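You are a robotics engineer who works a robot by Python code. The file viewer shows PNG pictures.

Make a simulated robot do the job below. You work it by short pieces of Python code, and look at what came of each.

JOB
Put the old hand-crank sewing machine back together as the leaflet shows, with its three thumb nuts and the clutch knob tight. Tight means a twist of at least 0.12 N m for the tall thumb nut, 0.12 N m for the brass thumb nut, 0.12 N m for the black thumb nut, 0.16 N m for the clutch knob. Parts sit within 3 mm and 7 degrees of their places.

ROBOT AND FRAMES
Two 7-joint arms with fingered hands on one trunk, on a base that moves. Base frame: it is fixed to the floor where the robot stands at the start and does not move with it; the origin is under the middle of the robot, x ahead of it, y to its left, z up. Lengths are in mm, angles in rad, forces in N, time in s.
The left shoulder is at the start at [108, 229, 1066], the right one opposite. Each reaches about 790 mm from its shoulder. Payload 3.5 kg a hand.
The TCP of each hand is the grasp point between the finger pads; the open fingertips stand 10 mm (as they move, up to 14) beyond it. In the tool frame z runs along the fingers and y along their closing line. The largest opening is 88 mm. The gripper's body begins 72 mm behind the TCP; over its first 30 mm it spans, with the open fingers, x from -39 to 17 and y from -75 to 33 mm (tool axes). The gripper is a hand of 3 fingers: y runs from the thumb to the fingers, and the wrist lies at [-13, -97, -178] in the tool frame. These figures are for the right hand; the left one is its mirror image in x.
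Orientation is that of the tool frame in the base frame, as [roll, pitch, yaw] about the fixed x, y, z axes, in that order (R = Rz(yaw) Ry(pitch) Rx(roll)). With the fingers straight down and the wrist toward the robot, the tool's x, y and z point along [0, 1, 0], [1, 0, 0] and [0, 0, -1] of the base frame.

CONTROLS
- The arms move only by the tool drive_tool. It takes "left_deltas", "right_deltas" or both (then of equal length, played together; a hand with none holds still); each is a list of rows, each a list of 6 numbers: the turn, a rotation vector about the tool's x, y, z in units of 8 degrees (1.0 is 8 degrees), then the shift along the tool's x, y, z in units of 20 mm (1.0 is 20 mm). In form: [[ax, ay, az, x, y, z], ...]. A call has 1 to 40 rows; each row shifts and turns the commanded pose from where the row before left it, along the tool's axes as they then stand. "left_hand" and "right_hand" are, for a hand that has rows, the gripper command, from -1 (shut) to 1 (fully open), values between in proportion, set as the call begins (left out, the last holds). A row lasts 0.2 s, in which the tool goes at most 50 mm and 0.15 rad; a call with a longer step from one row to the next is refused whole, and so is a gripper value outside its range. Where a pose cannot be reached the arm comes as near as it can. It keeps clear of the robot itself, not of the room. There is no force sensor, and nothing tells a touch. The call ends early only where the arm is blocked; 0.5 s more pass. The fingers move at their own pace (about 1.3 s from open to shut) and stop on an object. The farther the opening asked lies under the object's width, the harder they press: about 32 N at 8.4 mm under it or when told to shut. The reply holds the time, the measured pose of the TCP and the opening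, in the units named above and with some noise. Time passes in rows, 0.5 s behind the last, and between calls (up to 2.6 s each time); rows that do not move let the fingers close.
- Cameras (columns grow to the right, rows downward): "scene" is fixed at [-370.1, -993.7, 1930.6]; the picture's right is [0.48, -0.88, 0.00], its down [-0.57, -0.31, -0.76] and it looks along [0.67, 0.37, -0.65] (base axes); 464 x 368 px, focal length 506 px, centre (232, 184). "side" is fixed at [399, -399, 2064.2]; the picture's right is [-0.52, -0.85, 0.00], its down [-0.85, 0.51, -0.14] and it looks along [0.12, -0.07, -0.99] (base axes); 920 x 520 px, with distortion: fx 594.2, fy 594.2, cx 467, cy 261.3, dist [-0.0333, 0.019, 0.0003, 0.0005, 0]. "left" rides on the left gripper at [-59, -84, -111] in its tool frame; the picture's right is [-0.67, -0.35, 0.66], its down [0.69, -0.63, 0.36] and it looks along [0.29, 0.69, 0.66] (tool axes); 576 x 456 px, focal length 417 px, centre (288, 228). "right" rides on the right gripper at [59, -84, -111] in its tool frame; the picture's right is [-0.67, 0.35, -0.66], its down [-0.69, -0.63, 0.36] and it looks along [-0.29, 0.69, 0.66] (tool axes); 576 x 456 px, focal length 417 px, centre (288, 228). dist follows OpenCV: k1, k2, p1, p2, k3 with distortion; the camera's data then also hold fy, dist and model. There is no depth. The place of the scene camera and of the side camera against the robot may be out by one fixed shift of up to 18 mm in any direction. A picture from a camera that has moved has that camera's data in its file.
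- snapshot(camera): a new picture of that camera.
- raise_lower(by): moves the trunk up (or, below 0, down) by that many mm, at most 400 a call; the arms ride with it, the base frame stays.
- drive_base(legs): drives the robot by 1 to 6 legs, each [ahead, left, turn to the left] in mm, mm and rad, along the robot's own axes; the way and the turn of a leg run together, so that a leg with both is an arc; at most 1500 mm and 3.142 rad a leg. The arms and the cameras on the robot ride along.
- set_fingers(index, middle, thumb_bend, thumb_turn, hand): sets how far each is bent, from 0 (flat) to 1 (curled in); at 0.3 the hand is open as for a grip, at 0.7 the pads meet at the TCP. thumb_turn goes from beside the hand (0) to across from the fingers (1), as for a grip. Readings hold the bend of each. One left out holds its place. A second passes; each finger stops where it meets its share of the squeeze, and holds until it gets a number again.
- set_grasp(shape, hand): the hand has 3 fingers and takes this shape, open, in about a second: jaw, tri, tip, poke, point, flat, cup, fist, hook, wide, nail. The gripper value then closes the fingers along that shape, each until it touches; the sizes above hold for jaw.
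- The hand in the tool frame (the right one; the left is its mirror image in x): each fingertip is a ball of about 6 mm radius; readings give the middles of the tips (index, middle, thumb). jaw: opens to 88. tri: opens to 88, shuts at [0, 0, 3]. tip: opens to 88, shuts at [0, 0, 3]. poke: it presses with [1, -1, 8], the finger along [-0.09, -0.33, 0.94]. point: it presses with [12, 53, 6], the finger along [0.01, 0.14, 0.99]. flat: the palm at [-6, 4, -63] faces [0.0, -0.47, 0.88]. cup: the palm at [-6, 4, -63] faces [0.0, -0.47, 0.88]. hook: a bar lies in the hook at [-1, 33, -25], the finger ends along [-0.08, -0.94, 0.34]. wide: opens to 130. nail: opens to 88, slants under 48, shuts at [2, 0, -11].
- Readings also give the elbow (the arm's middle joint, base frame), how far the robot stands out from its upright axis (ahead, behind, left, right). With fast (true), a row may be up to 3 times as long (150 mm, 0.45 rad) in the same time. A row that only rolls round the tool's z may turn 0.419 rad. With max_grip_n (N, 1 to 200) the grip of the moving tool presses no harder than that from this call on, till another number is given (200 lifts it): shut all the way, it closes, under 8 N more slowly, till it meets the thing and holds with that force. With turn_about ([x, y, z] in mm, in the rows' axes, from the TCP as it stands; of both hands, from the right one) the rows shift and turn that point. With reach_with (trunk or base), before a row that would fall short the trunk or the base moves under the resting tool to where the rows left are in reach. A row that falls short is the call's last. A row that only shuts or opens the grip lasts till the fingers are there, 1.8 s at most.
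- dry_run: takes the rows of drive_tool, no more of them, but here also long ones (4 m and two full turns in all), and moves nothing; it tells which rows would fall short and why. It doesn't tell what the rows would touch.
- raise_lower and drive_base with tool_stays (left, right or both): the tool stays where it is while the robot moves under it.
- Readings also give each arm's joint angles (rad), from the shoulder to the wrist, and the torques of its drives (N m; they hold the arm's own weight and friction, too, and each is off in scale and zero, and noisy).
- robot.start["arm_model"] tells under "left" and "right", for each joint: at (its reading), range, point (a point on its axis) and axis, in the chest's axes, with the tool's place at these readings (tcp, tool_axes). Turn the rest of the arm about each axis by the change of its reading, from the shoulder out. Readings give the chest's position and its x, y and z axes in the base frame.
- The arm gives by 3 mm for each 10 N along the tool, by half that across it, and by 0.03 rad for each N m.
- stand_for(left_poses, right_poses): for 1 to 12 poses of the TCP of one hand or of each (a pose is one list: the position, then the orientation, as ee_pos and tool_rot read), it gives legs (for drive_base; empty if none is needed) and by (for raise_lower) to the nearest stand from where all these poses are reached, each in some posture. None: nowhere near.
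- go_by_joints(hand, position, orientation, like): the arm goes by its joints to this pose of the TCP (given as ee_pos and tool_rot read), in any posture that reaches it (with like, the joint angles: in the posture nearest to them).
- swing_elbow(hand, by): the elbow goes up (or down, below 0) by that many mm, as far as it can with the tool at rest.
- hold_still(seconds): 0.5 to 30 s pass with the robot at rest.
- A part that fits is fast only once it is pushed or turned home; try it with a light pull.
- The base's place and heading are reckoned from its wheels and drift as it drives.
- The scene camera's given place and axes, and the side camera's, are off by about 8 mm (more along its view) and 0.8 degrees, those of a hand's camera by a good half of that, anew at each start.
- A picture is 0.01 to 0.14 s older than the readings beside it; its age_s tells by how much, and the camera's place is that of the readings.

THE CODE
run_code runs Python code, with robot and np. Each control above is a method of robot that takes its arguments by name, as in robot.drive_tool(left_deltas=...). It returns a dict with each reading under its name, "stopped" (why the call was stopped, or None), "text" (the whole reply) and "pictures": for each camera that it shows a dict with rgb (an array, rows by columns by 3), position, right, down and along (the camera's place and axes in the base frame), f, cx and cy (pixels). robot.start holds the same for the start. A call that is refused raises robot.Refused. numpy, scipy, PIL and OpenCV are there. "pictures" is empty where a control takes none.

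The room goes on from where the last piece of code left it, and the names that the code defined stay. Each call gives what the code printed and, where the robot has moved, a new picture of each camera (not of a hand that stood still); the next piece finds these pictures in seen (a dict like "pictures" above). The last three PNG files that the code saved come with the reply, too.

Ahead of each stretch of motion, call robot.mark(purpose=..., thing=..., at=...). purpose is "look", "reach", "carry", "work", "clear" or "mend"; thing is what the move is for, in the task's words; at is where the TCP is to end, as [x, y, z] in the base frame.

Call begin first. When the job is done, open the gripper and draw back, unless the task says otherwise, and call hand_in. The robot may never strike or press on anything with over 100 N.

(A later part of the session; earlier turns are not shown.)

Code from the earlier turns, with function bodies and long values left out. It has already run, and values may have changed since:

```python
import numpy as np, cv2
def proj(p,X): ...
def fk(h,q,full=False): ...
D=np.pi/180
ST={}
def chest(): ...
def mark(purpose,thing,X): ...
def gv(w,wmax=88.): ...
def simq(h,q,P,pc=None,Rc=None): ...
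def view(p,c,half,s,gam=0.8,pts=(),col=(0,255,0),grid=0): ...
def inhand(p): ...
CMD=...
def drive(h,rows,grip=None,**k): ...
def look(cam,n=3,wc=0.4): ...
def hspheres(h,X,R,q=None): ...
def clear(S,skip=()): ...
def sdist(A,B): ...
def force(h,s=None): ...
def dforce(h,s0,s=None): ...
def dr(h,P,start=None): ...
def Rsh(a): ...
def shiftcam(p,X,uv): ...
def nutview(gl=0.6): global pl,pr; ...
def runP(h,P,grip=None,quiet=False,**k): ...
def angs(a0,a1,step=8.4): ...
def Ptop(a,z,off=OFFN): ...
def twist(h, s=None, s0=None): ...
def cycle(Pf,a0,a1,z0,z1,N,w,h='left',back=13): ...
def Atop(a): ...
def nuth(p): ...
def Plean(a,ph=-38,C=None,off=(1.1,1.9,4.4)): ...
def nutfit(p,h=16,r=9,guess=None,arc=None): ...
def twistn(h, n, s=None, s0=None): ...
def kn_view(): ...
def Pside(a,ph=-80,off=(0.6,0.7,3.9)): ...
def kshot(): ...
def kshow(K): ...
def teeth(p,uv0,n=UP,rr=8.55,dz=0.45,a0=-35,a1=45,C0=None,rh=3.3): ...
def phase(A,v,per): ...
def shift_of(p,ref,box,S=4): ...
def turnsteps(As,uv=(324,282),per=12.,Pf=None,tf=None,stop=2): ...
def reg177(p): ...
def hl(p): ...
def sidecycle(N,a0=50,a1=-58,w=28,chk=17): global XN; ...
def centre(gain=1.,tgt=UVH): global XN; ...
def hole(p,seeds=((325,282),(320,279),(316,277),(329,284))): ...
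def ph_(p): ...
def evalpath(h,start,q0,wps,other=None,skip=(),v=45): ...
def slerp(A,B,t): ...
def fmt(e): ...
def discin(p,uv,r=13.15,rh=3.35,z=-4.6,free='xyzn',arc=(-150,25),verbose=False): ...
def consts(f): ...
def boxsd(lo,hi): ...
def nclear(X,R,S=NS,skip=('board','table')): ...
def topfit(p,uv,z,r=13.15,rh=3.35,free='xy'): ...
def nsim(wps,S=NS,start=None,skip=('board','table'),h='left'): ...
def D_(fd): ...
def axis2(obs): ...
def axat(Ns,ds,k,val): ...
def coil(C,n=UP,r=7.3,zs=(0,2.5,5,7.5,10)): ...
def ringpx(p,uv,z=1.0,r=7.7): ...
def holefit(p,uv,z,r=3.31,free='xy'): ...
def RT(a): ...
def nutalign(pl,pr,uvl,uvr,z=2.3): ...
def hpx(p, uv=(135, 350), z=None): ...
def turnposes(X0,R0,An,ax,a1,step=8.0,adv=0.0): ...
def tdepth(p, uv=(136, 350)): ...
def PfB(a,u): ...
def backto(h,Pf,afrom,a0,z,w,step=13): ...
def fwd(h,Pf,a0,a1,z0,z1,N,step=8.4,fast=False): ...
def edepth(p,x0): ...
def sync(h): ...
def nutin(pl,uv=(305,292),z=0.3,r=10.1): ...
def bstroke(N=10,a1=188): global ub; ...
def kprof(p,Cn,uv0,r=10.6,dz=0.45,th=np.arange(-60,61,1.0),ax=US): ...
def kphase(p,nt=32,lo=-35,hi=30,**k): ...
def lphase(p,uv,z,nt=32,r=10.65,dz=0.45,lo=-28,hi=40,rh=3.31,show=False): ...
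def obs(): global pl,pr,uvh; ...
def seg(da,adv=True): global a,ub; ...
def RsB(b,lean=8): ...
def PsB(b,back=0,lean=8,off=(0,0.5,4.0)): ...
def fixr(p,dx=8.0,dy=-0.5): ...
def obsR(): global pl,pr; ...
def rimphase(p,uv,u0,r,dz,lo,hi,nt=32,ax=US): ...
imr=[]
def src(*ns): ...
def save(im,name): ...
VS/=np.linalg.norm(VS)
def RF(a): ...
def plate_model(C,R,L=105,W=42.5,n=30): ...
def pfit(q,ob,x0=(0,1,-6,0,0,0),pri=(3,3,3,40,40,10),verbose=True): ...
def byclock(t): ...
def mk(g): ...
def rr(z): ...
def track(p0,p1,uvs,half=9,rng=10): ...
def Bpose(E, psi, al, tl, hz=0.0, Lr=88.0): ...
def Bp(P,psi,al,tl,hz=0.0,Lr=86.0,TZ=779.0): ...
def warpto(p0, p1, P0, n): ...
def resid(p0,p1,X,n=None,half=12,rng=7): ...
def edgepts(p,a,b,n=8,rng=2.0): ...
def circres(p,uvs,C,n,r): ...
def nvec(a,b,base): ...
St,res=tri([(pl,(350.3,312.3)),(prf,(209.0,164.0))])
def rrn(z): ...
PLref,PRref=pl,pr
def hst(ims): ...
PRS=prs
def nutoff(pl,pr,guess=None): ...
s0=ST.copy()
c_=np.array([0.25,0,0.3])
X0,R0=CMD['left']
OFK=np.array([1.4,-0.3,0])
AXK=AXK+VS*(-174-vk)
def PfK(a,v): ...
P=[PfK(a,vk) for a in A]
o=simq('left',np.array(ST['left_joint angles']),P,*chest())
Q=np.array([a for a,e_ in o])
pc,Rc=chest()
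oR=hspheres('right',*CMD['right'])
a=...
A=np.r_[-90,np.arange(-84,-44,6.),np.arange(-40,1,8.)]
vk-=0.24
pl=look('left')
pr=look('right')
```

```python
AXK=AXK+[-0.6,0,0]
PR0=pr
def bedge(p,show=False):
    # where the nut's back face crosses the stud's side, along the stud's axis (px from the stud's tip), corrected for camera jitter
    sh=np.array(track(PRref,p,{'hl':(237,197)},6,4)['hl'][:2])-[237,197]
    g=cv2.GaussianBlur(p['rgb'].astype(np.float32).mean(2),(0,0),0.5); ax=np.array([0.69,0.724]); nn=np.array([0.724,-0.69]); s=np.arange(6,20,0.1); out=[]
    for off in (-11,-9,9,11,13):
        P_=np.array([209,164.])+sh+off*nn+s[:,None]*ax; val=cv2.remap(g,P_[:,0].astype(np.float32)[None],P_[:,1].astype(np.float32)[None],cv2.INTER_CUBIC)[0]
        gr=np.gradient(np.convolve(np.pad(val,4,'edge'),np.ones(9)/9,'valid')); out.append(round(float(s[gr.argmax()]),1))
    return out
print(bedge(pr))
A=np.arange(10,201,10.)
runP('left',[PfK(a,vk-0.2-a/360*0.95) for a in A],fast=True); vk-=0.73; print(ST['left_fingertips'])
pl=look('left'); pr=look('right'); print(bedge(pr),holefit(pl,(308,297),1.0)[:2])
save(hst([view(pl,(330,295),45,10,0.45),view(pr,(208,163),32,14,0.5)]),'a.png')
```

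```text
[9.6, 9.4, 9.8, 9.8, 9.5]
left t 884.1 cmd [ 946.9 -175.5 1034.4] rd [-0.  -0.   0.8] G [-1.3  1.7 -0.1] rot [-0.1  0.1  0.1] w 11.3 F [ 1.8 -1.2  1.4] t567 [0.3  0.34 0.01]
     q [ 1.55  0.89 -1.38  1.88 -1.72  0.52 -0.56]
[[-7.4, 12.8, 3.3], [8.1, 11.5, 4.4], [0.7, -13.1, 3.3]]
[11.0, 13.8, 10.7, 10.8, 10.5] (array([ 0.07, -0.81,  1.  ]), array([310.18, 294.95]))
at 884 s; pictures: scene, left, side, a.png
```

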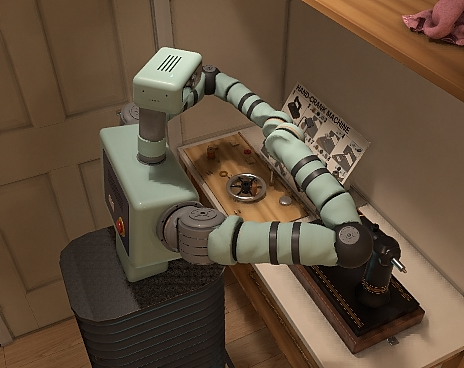

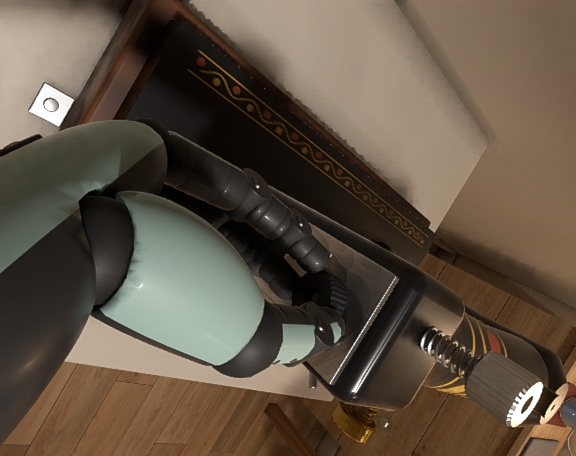

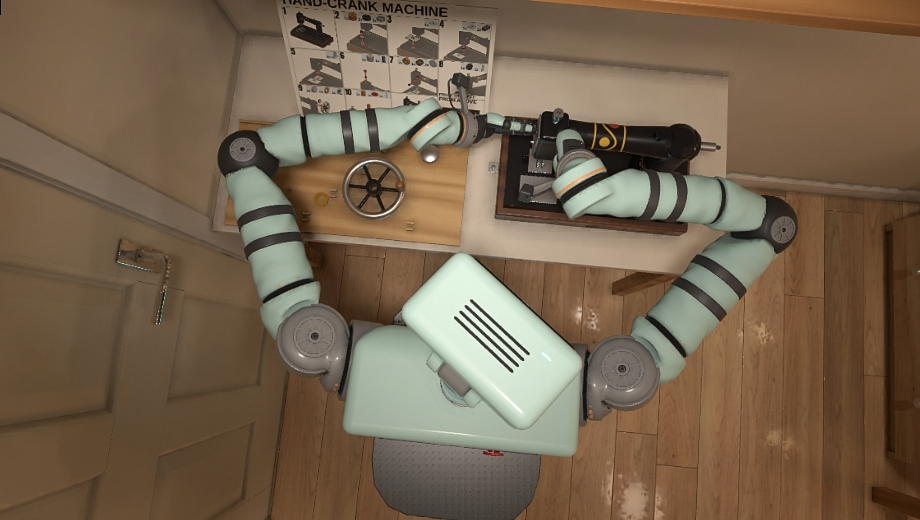

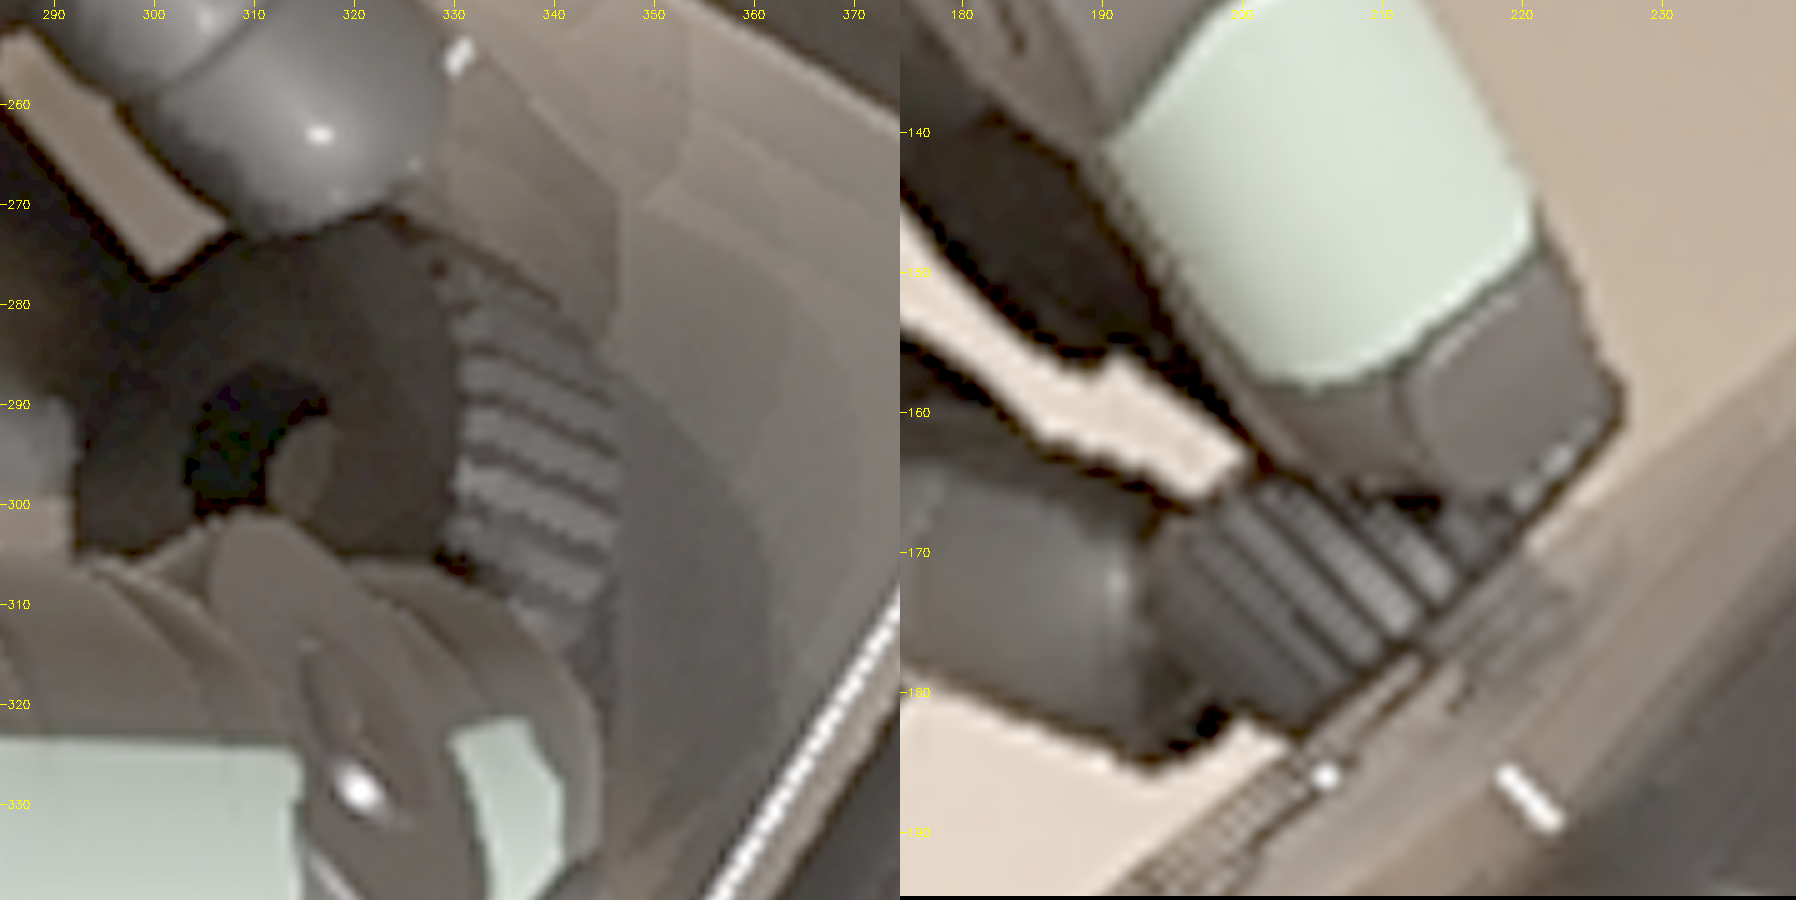

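```python
vk=-174.6; OFK=np.array([1.0,0.5,0]); DEP=[10.7]; ims=[]
def kstroke(N=10,a0=-45,a1=200,afrom=200):
    global vk,pl,pr
    drive('left',[[0]*6],grip=gv(29)); d=sync('left')
    n=int(np.ceil((afrom-a0)/14)); A=np.linspace(afrom,a0,n+1)[1:]
    runP('left',[PfK(a,vk) for a in A],quiet=True,fast=True)
    pl=look('left'); pr=look('right'); b=bedge(pr); print('open: edge',b,'nut',holefit(pl,(308,295),2.2)[0],'sync',d[0])
    ims.append(view(pr,(212,167),24,9,0.5))
    fwd('left',PfK,a0,a1,vk,vk-(a1-a0)/360*0.97,N,step=11,fast=True); vk-=(a1-a0)/360*0.97
    pl=look('left'); pr=look('right'); b=bedge(pr); DEP.append(float(np.median(b))); print('   edge',b)
    ims.append(view(pr,(212,167),24,9,0.5))
kstroke()
save(hst(ims),'a.png'); save(view(pl,(330,295),45,10,0.45),'b.png')
```

```text
open: edge [11.6, 14.3, 11.3, 11.3, 11.1] nut [ 1.5  -0.02  2.2 ] sync [-0.7  0.7 -0.1]
t 895.7 w 11.7 -> 7.6 F [ 2.1 -1.9  0.7] [-1.3  4.9  0.8] rd [ 1.9  3.4 -1.7] tips [[-6.6, 11.8, 3.3], [6.7, 13.6, 3.6], [0.1, -14.1, 3.7]] [[-6.5, 6.8, 2.2], [7.8, 9.9, 4.6], [0.3, -9.4, 2.4]]
   edge [13.2, 13.5, 12.6, 12.4, 12.2]
at 896 s; pictures: scene, left, side, a.png, b.png
```

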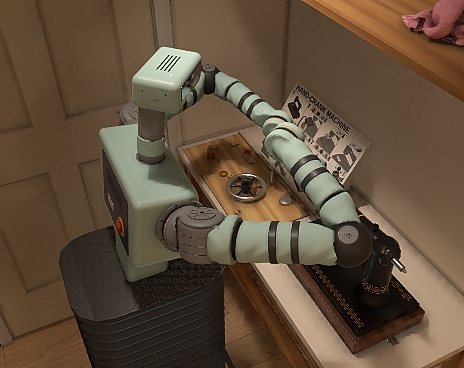

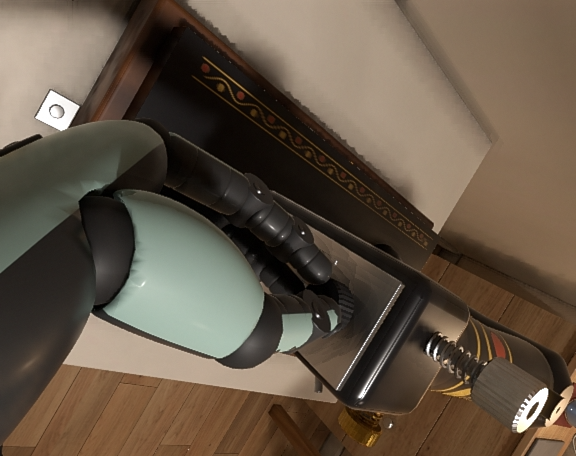

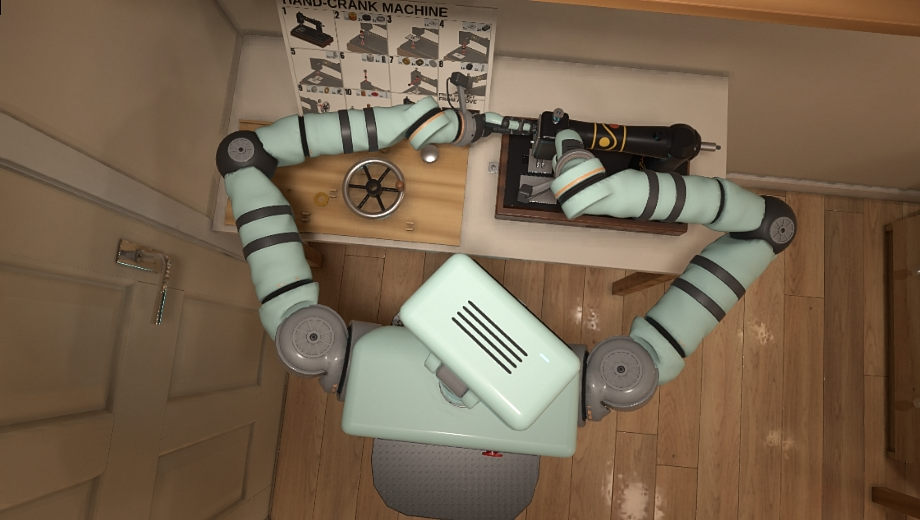

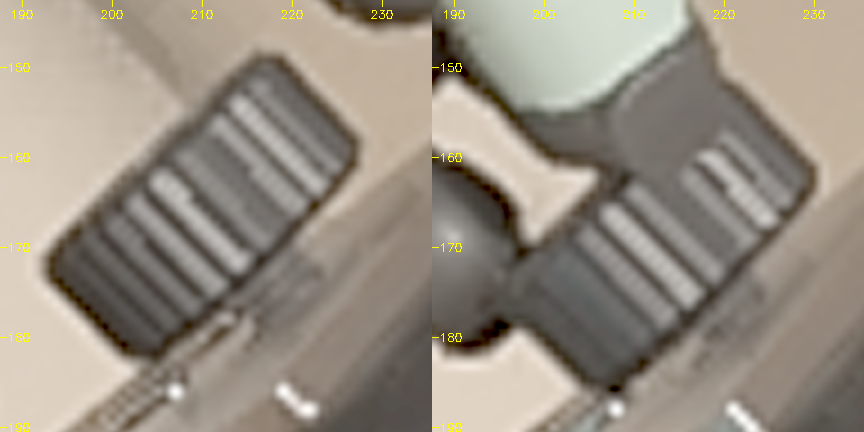

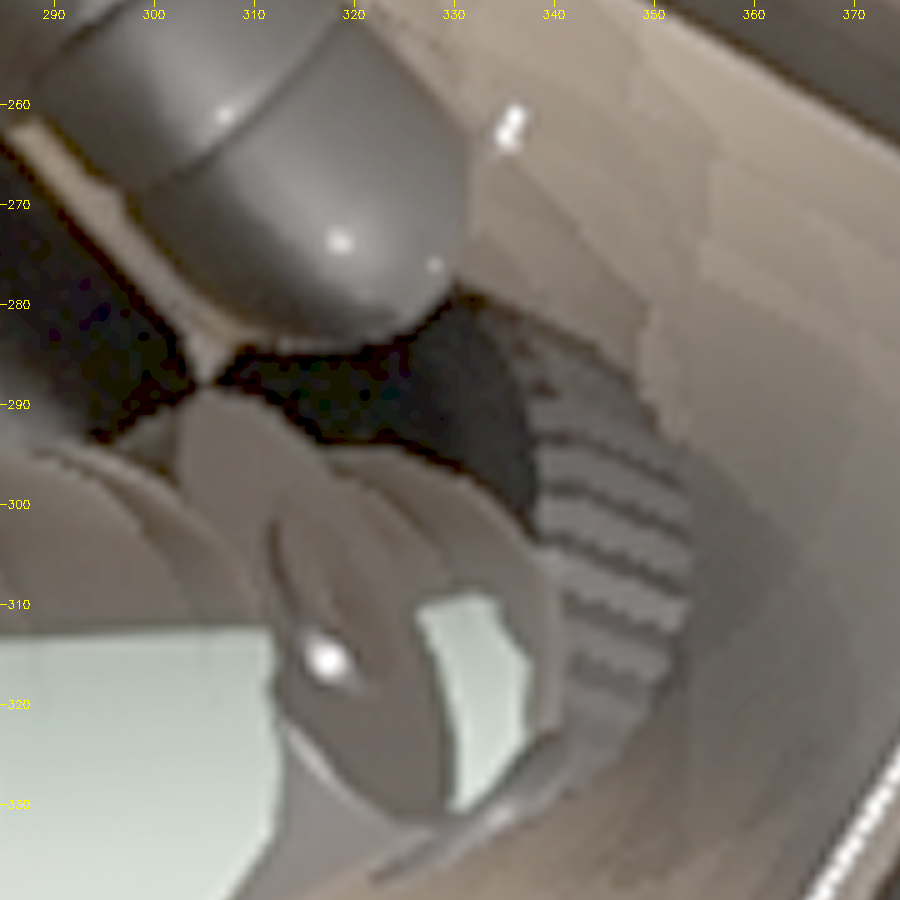

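```python
ims=[]
def PfK(a,v):
    R=RF(a); return (AXK+VS*(v+174-1.2*np.clip((a+45)/245,0,1))-R@OFK,R)
vk=-176.7
kstroke()
save(hst(ims),'a.png'); save(view(pl,(330,295),45,10,0.45),'b.png')
```

```text
open: edge [13.4, 14.0, 12.5, 12.1, 12.1] nut [1.72 1.   2.2 ] sync [ 0.5  0.9 -0.5]
t 907.4 w 13.1 -> 12.0 F [-0.5 -1.5  2.6] [ 6.8  0.1 -0.8] rd [ 2.3  0.6 -0.6] tips [[-8.0, 9.4, 2.9], [7.7, 13.8, 2.9], [-1.1, -12.9, 1.6]] [[-8.1, 8.8, 4.4], [7.7, 13.8, 2.9], [-0.4, -12.7, 1.5]]
   edge [13.5, 13.6, 13.4, 13.5, 13.7]
at 907 s; pictures: scene, left, side, a.png, b.png
```

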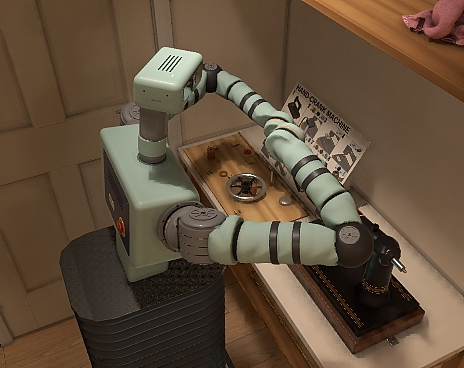

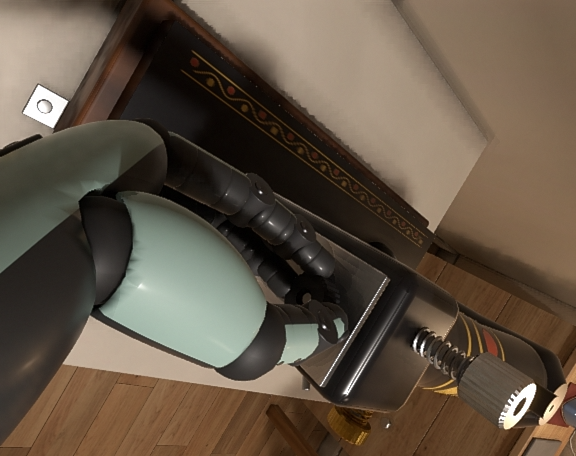

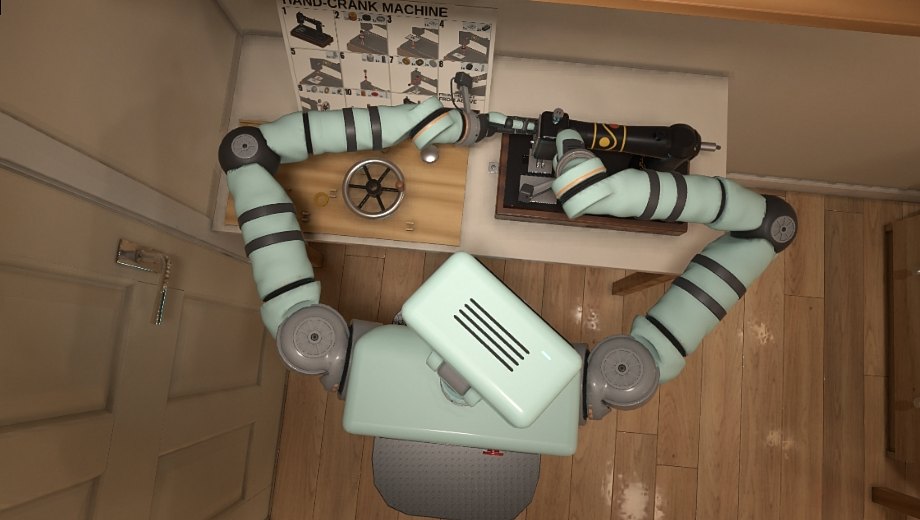

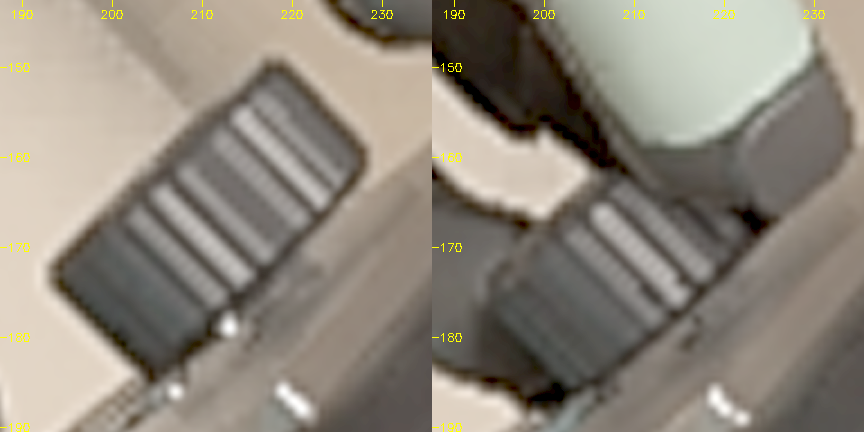

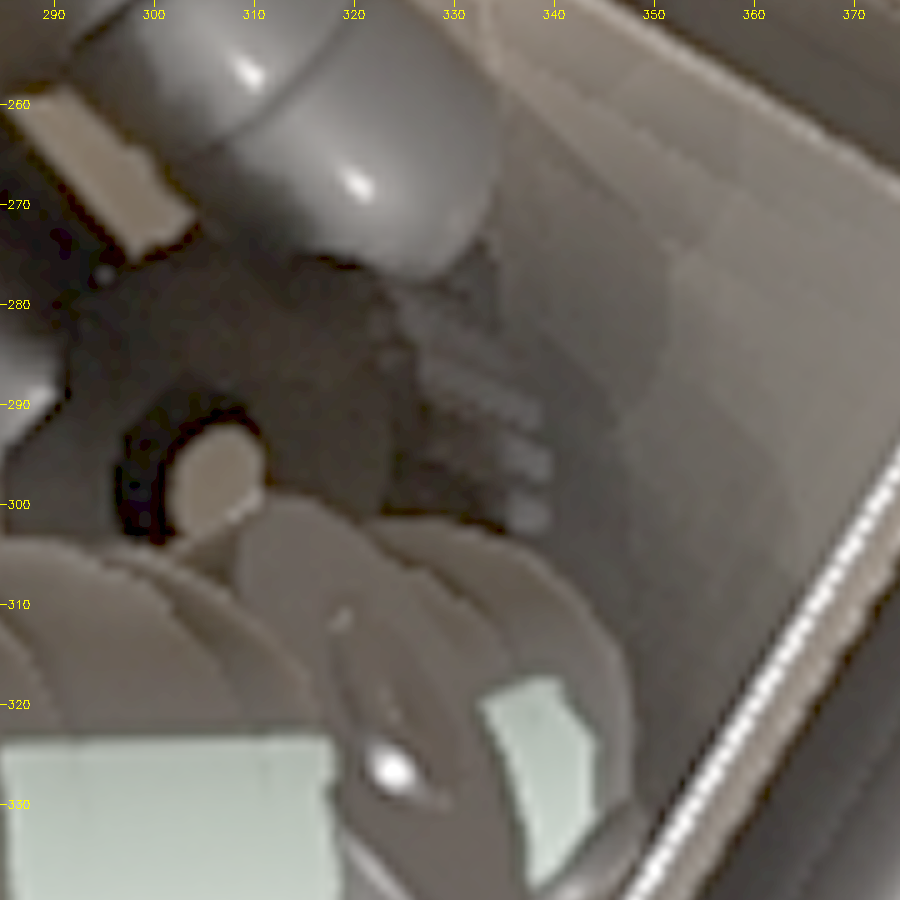

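```python
ims=[]; OFK=np.array([0.2,0.5,0]); vk=-177.0
for i in range(2):
    kstroke()
    if DEP[-1]-DEP[-2]<0.6: break
save(hst(ims),'a.png'); save(view(pl,(330,295),45,10,0.45),'b.png')
```

```text
open: edge [13.5, 13.7, 13.6, 13.4, 13.2] nut [0.24 0.76 2.2 ] sync [0.6 0.  0.3]
t 919.4 w 14.2 -> 14.7 F [ 2.9 -2.   1.7] [-1.   4.6 -0.3] rd [ 1.  -0.  -0.8] tips [[-7.0, 13.1, 3.2], [7.6, 11.5, 2.3], [-0.7, -14.0, 1.5]] [[-6.5, 12.2, 3.4], [7.6, 11.5, 2.3], [-1.3, -12.4, 2.7]]
   edge [14.9, 15.1, 15.2, 15.2, 14.9]
open: edge [14.7, 15.0, 15.1, 14.9, 14.7] nut [ 0.46 -0.2   2.2 ] sync [-0.7  0.3 -0.1]
t 931.6 w 12.2 -> 13.2 F [ 1.2 -0.5  2.3] [4.  3.8 0.1] rd [1.3 0.9 1.6] tips [[-5.7, 10.6, 4.5], [7.6, 13.3, 2.5], [0.0, -13.4, 1.9]] [[-7.4, 10.8, 3.4], [8.2, 12.5, 3.3], [1.3, -12.2, 1.8]]
   edge [16.1, 16.3, 19.5, 19.4, 19.5]
at 932 s; pictures: scene, side, a.png, b.png
```

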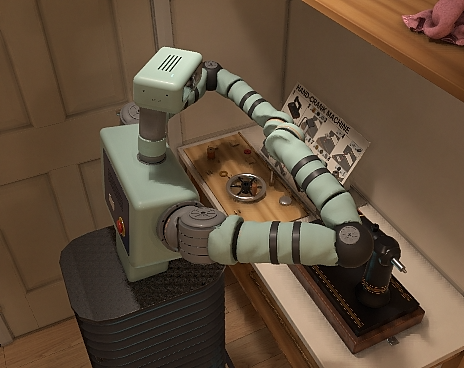

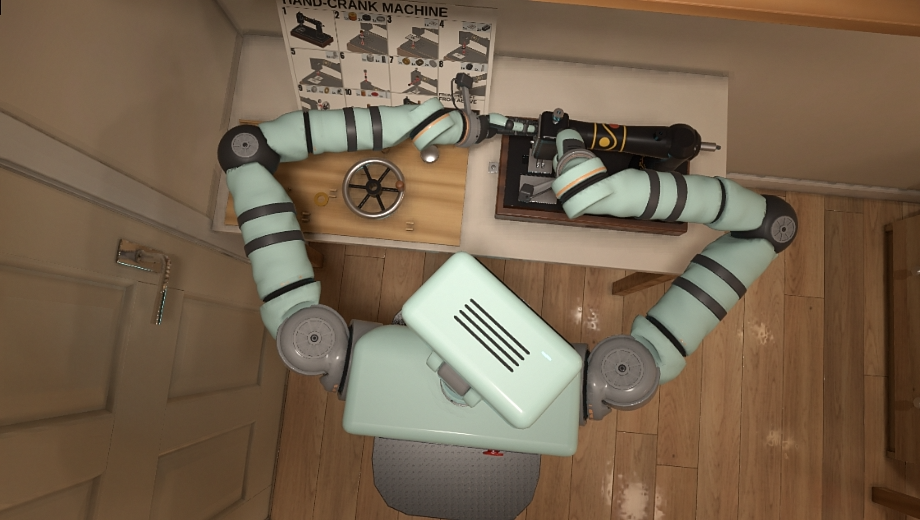

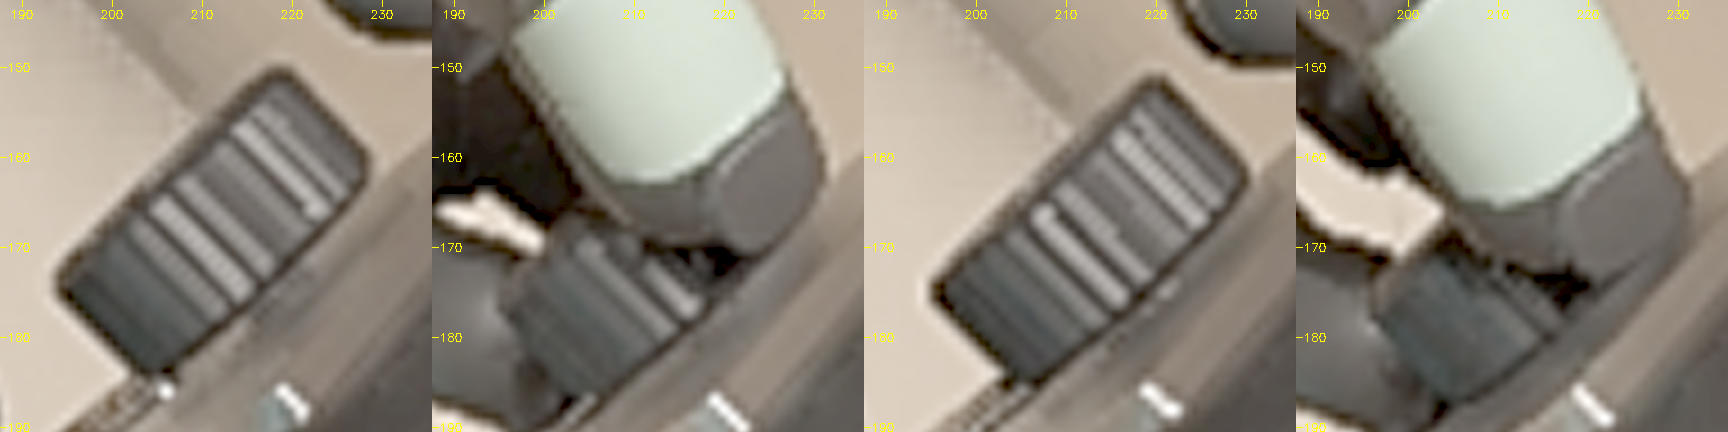

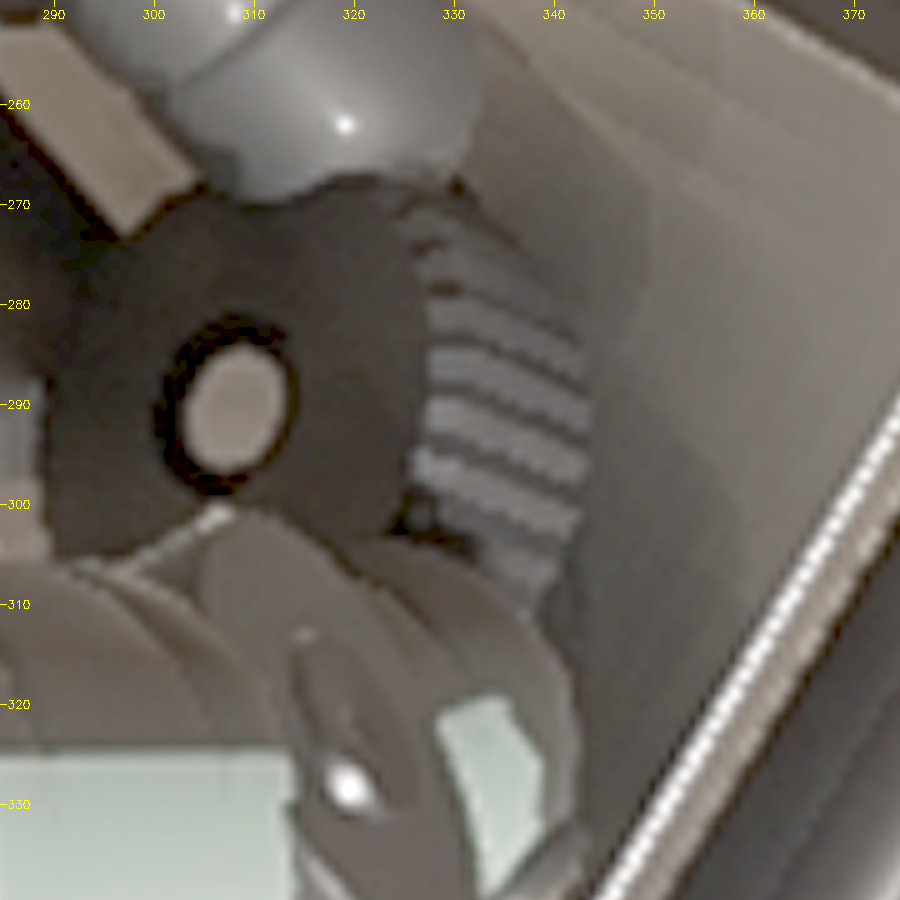

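```python
def sphase(p,C,ax,e1,lo,hi,r=9.6,dz=(2,3,4,5,6,7),nt=32):
    # knurl phase on the side of a nut: C top centre, ax into the nut, angle from e1 turning about ax
    e2=np.cross(ax,e1); th=np.arange(lo,hi+.1,0.75); g=p['rgb'].astype(np.float32).mean(2); out=0
    for d_ in dz:
        Pp=C+ax*d_+r*(np.cos(th*D)[:,None]*e1+np.sin(th*D)[:,None]*e2); u=proj(p,Pp).astype(np.float32)
        out=out+cv2.remap(g,u[:,0][None],u[:,1][None],cv2.INTER_CUBIC)[0]/len(dz)
    w=np.hanning(len(th)); vv=out-np.polyval(np.polyfit(th,out,2),th); zz=(w*vv*np.exp(-1j*nt*th*D)).sum()/w.sum()
    return round(float((-np.angle(zz)/D/nt)%(360/nt)),1),round(float(abs(zz)),1)
def kobs():
    global pl,pr
    pl=look('left'); pr=look('right'); q=inhand(pl)
    g=pl['rgb'].astype(np.float32).mean(2)
    try: C,uv,f=holefit(pl,(307,292),0.5)
    except Exception: C=np.array([0.5,0.5,0.5])
    lp=sphase(q,C,np.array([0,0,1.]),np.array([-1.,0,0]),-10,45)
    sh=np.array(track(PRref,pr,{'hl':(237,197)},6,4)['hl'][:2])-[237,197]; p=dict(PRS); p['rgb']=pr['rgb']; p['cx']=PRS['cx']+sh[0]; p['cy']=PRS['cy']+sh[1]
    rp=sphase(p,St+VS*0.2,-VS,np.array([-0.707,0,0.707]),-35,35)
    print('a',round(a),'w',ST['left_width'],np.array(ST['left_fingertips'])[:,:2].round().tolist(),'C',C.round(1),'L',lp,'R',rp,'edge',bedge(pr)[:2],'F',force('left')[0])
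    ims.append(view(pl,(322,292),24,6,0.45)); imr.append(view(pr,(212,168),24,6,0.5))
ims=[];imr=[]
drive('left',[[0]*6],grip=gv(29)); print(sync('left'))
vk=-178.2; OFK=np.array([0.4,0.5,0])
runP('left',[PfK(a_,vk) for a_ in np.linspace(200,-45,19)[1:]],quiet=True,fast=True); a=-45.0
kobs()
drive('left',[[0]*6],grip=-1,max_grip_n=15); kobs()
def kseg(da,step=8.2):
    global a,vk
    n=int(np.ceil(da/step)); P=[]
    for i in range(n):
        a+=da/n; vk-=da/n/360*0.3; P.append(PfK(a,vk))
    runP('left',P,quiet=True); kobs()
for i in range(3): kseg(40)
save(np.vstack([hst(ims),hst(imr)]),'a.png')
```

```text
(array([-0.6,  0.1,  0.4]), array([-0.,  0.,  0.]))
a -45 w 30.4 [[-7.0, 20.0], [8.0, 21.0], [0.0, -21.0]] C [1.  1.5 0.5] L (3.5, 4.3) R (1.7, 12.4) edge [16.2, 16.7] F [ 0.2 -0.1  0.4]
a -45 w 15.0 [[-9.0, 11.0], [7.0, 13.0], [-2.0, -12.0]] C [1.  0.9 0.5] L (0.9, 4.6) R (1.7, 12.8) edge [16.6, 16.6] F [-1.8 -1.6 -0.7]
a -5 w 14.2 [[-9.0, 11.0], [7.0, 13.0], [0.0, -13.0]] C [-0.3 -0.2  0.5] L (6.9, 5.0) R (8.2, 0.9) edge [16.6, 16.7] F [-0.4 -0.5 -1. ]
a 35 w 13.8 [[-7.0, 11.0], [8.0, 13.0], [-2.0, -12.0]] C [1.2 0.3 0.5] L (2.7, 2.9) R (4.2, 10.9) edge [7.5, 17.1] F [-2.  -2.  -2.1]
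a 75 w 13.8 [[-8.0, 11.0], [8.0, 13.0], [-1.0, -12.0]] C [0.  1.3 0.5] L (5.1, 2.0) R (9.7, 1.0) edge [16.3, 16.7] F [-1.6  0.2 -8.1]
at 945 s; pictures: scene, left, side, a.png
```

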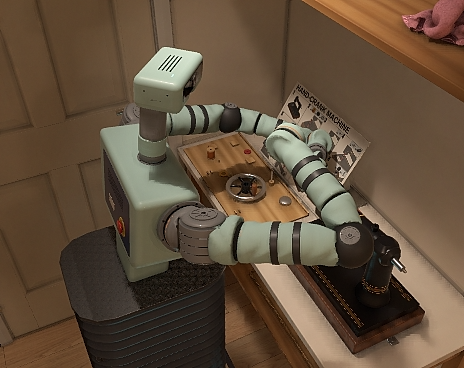

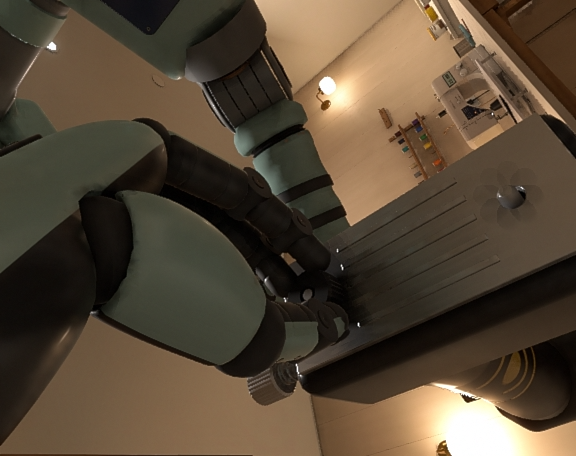

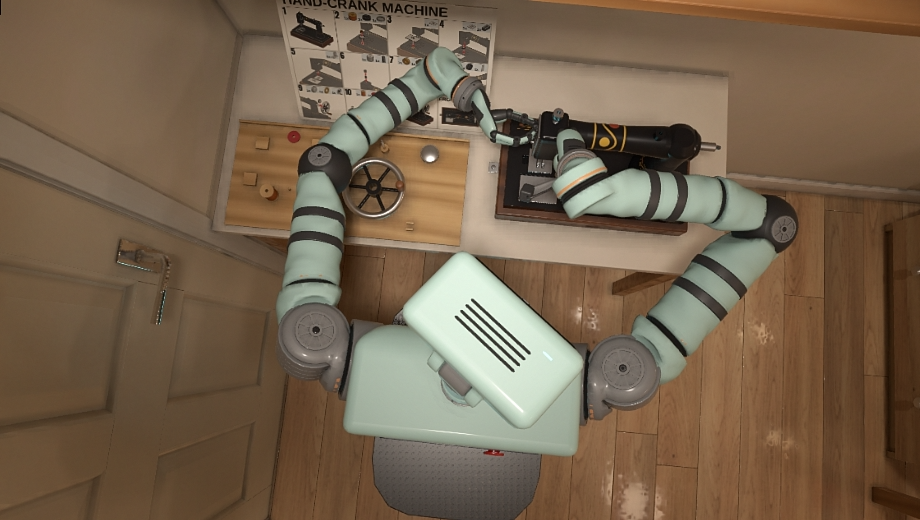

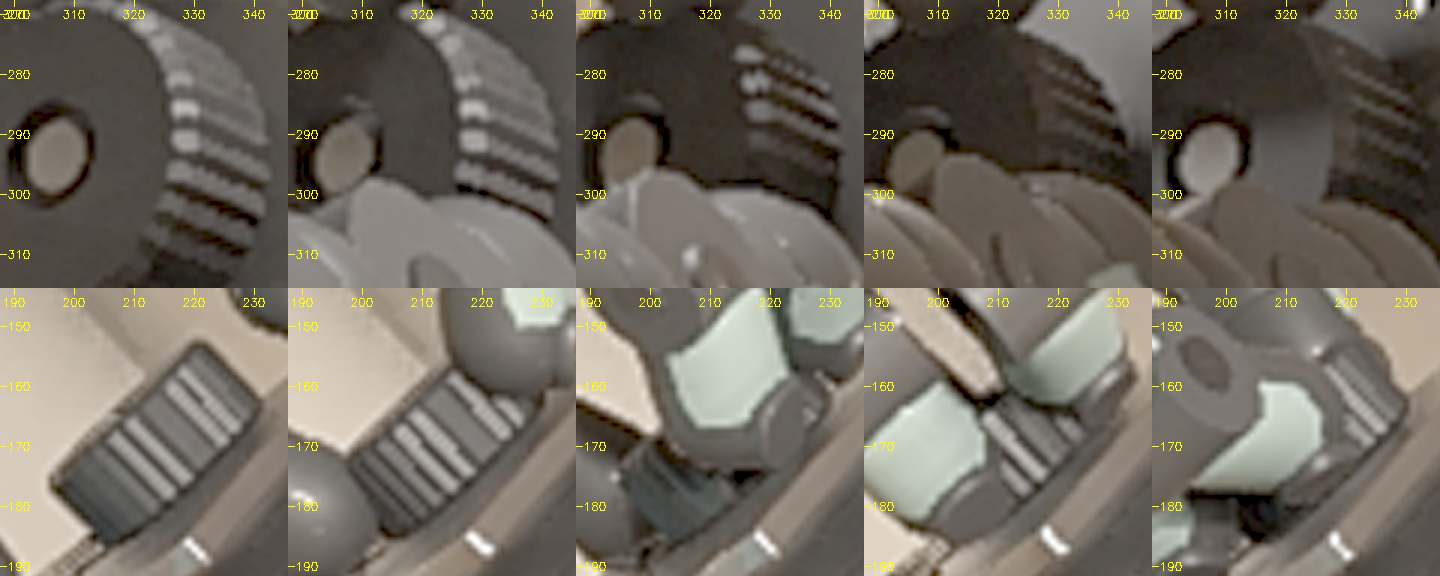

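```python
pl=look('left'); pr=look('right'); ps=look('scene'); pd=look('side')
save(hst([view(pl,(310,290),110,4,0.55),view(pr,(215,175),110,4,0.55)]),'a.png')
save(hst([view(ps,(232,184),184,2,0.8)]),'b.png')
print(ST['left_width'],ST['left_fingertips'],CMD['left'][0],force('left'))
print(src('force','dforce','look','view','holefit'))
```

```text
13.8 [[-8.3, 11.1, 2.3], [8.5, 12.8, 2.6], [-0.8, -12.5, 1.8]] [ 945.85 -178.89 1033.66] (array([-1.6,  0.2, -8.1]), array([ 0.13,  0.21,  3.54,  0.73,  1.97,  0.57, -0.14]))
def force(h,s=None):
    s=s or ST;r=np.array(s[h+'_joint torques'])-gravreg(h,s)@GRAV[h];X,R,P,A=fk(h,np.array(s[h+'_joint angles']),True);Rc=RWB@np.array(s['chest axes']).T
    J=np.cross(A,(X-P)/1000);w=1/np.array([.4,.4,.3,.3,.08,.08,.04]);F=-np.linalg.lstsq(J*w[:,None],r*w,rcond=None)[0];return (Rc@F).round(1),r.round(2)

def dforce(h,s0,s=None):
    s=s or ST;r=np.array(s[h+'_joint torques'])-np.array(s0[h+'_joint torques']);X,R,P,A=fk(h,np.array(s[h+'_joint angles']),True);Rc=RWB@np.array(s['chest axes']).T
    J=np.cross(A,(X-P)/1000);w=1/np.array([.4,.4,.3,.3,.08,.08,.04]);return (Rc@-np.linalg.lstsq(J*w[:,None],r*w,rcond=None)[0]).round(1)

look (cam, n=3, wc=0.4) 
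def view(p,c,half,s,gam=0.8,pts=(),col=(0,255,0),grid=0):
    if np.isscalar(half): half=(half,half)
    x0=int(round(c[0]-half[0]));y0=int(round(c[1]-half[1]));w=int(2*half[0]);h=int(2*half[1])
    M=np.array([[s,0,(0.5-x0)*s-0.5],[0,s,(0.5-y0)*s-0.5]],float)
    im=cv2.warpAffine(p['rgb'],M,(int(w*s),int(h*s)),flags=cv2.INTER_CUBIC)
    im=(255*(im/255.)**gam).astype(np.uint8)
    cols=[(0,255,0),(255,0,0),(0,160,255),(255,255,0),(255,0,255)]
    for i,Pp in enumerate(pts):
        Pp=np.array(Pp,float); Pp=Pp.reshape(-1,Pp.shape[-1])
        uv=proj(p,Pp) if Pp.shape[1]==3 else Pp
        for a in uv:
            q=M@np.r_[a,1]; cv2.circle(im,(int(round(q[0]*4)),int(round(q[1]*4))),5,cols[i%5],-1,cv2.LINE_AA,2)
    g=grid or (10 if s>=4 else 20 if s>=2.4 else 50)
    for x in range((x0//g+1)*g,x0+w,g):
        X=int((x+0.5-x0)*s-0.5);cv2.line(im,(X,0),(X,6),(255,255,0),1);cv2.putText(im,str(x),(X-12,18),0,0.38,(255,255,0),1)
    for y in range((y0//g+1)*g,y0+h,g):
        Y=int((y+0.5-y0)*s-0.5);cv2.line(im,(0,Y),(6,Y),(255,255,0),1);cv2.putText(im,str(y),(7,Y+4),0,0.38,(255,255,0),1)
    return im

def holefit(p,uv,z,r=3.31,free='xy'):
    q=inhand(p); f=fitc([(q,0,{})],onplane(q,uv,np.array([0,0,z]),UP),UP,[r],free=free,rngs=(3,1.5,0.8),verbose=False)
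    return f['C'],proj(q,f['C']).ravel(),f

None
at 945 s; pictures: a.png, b.png
```

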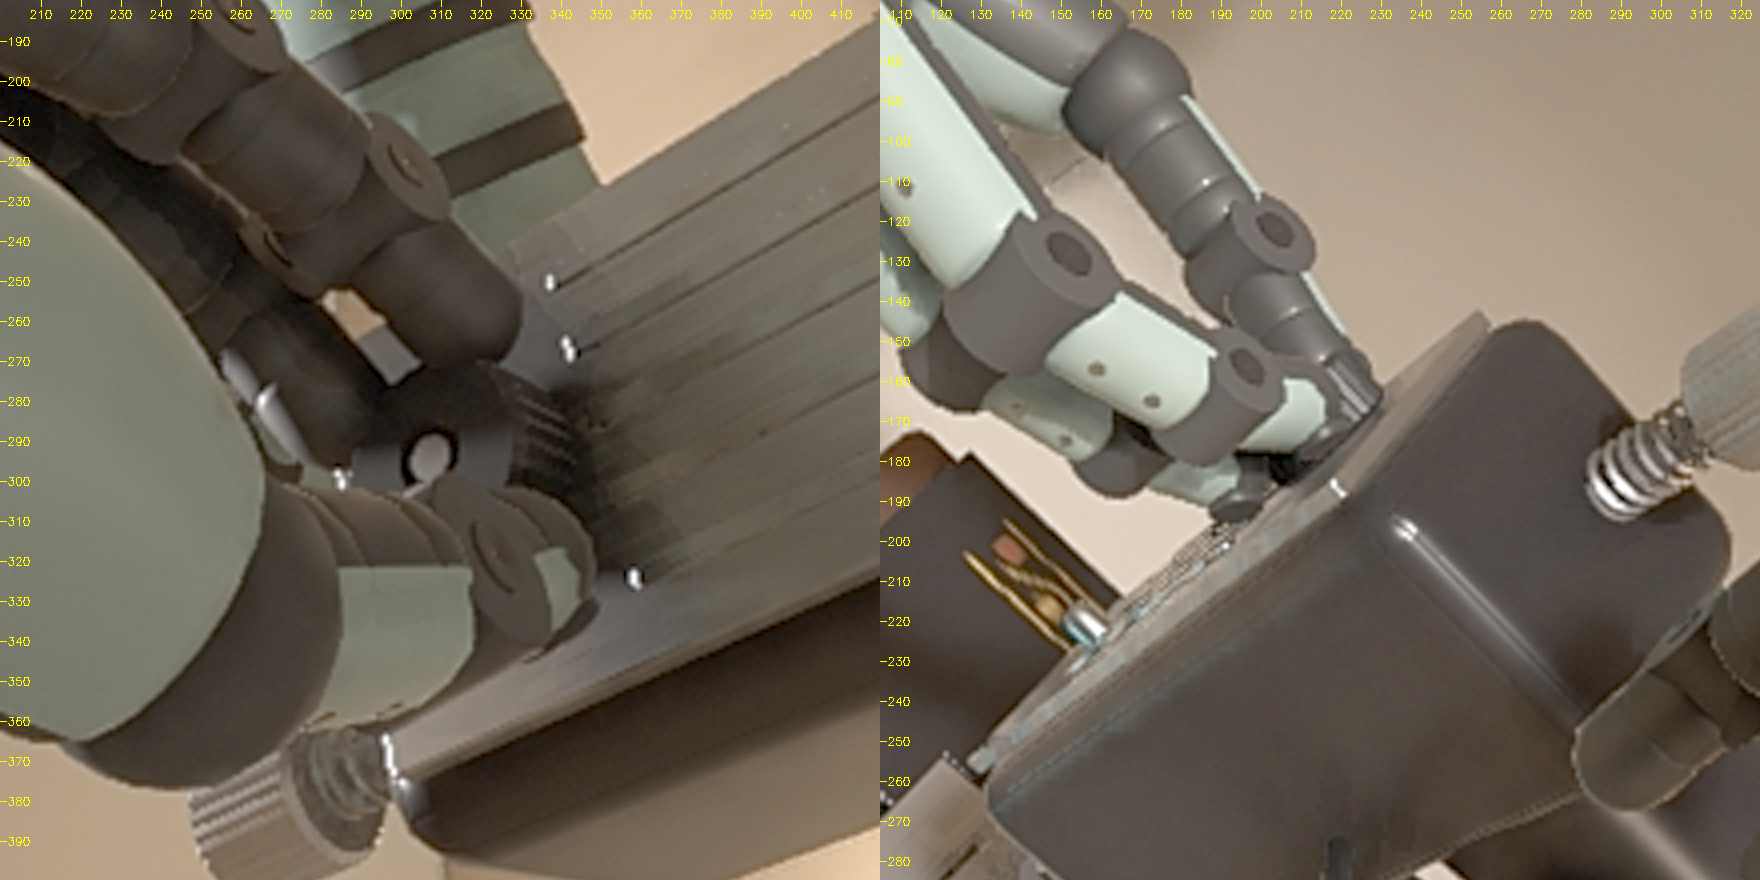

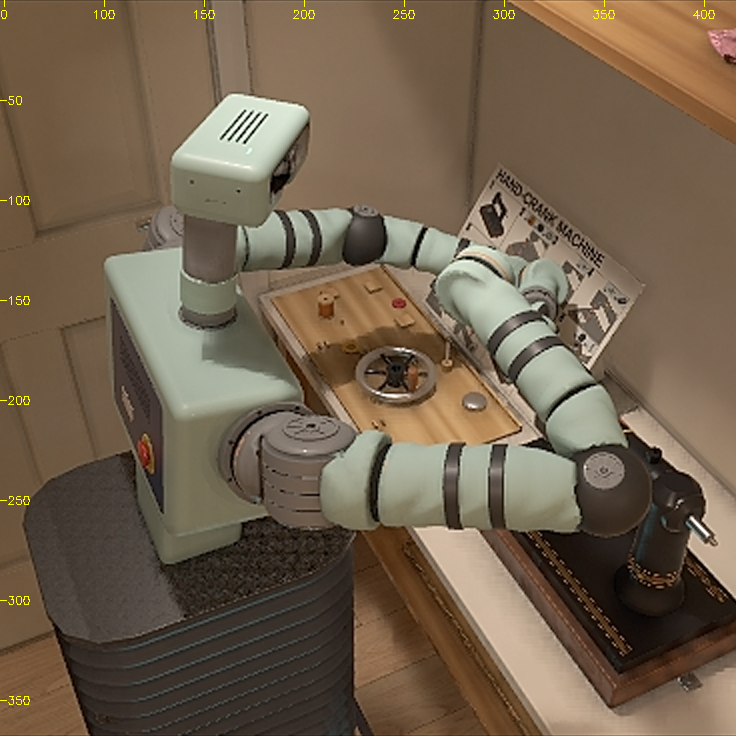

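```python
mark('work','black thumb nut',PfK(a,vk)[0])
ims=[];imr=[]
kobs()
drive('left',[[0]*6],grip=-1,max_grip_n=20)
kobs()
for da in (5,5,5):
    kseg(da)
save(np.vstack([hst(ims),hst(imr)]),'a.png')
```

```text
a 75 w 13.8 [[-8.0, 11.0], [8.0, 13.0], [-1.0, -12.0]] C [1.2 1.3 0.5] L (7.5, 2.8) R (9.7, 1.0) edge [16.3, 16.7] F [-1.6  0.2 -8.1]
a 75 w 13.2 [[-8.0, 12.0], [8.0, 13.0], [-1.0, -14.0]] C [1.3 1.  0.5] L (6.4, 2.0) R (9.5, 1.0) edge [16.6, 17.1] F [-0.3  0.5 -8.2]
a 80 w 13.1 [[-8.0, 10.0], [7.0, 13.0], [0.0, -12.0]] C [0.2 0.1 0.5] L (1.6, 2.9) R (7.5, 2.4) edge [16.4, 17.0] F [ 0.6 -0.7 -6.1]
a 85 w 13.3 [[-7.0, 11.0], [8.0, 13.0], [0.0, -12.0]] C [0.4 1.5 0.5] L (9.8, 2.3) R (4.0, 2.4) edge [16.6, 16.9] F [ 0.1 -1.7 -6.3]
a 90 w 13.3 [[-7.0, 11.0], [8.0, 13.0], [2.0, -12.0]] C [1.5 0.9 0.5] L (10.3, 2.4) R (2.0, 3.1) edge [16.7, 11.1] F [ 0.8  0.5 -6.3]
at 948 s; pictures: scene, left, side, a.png
```

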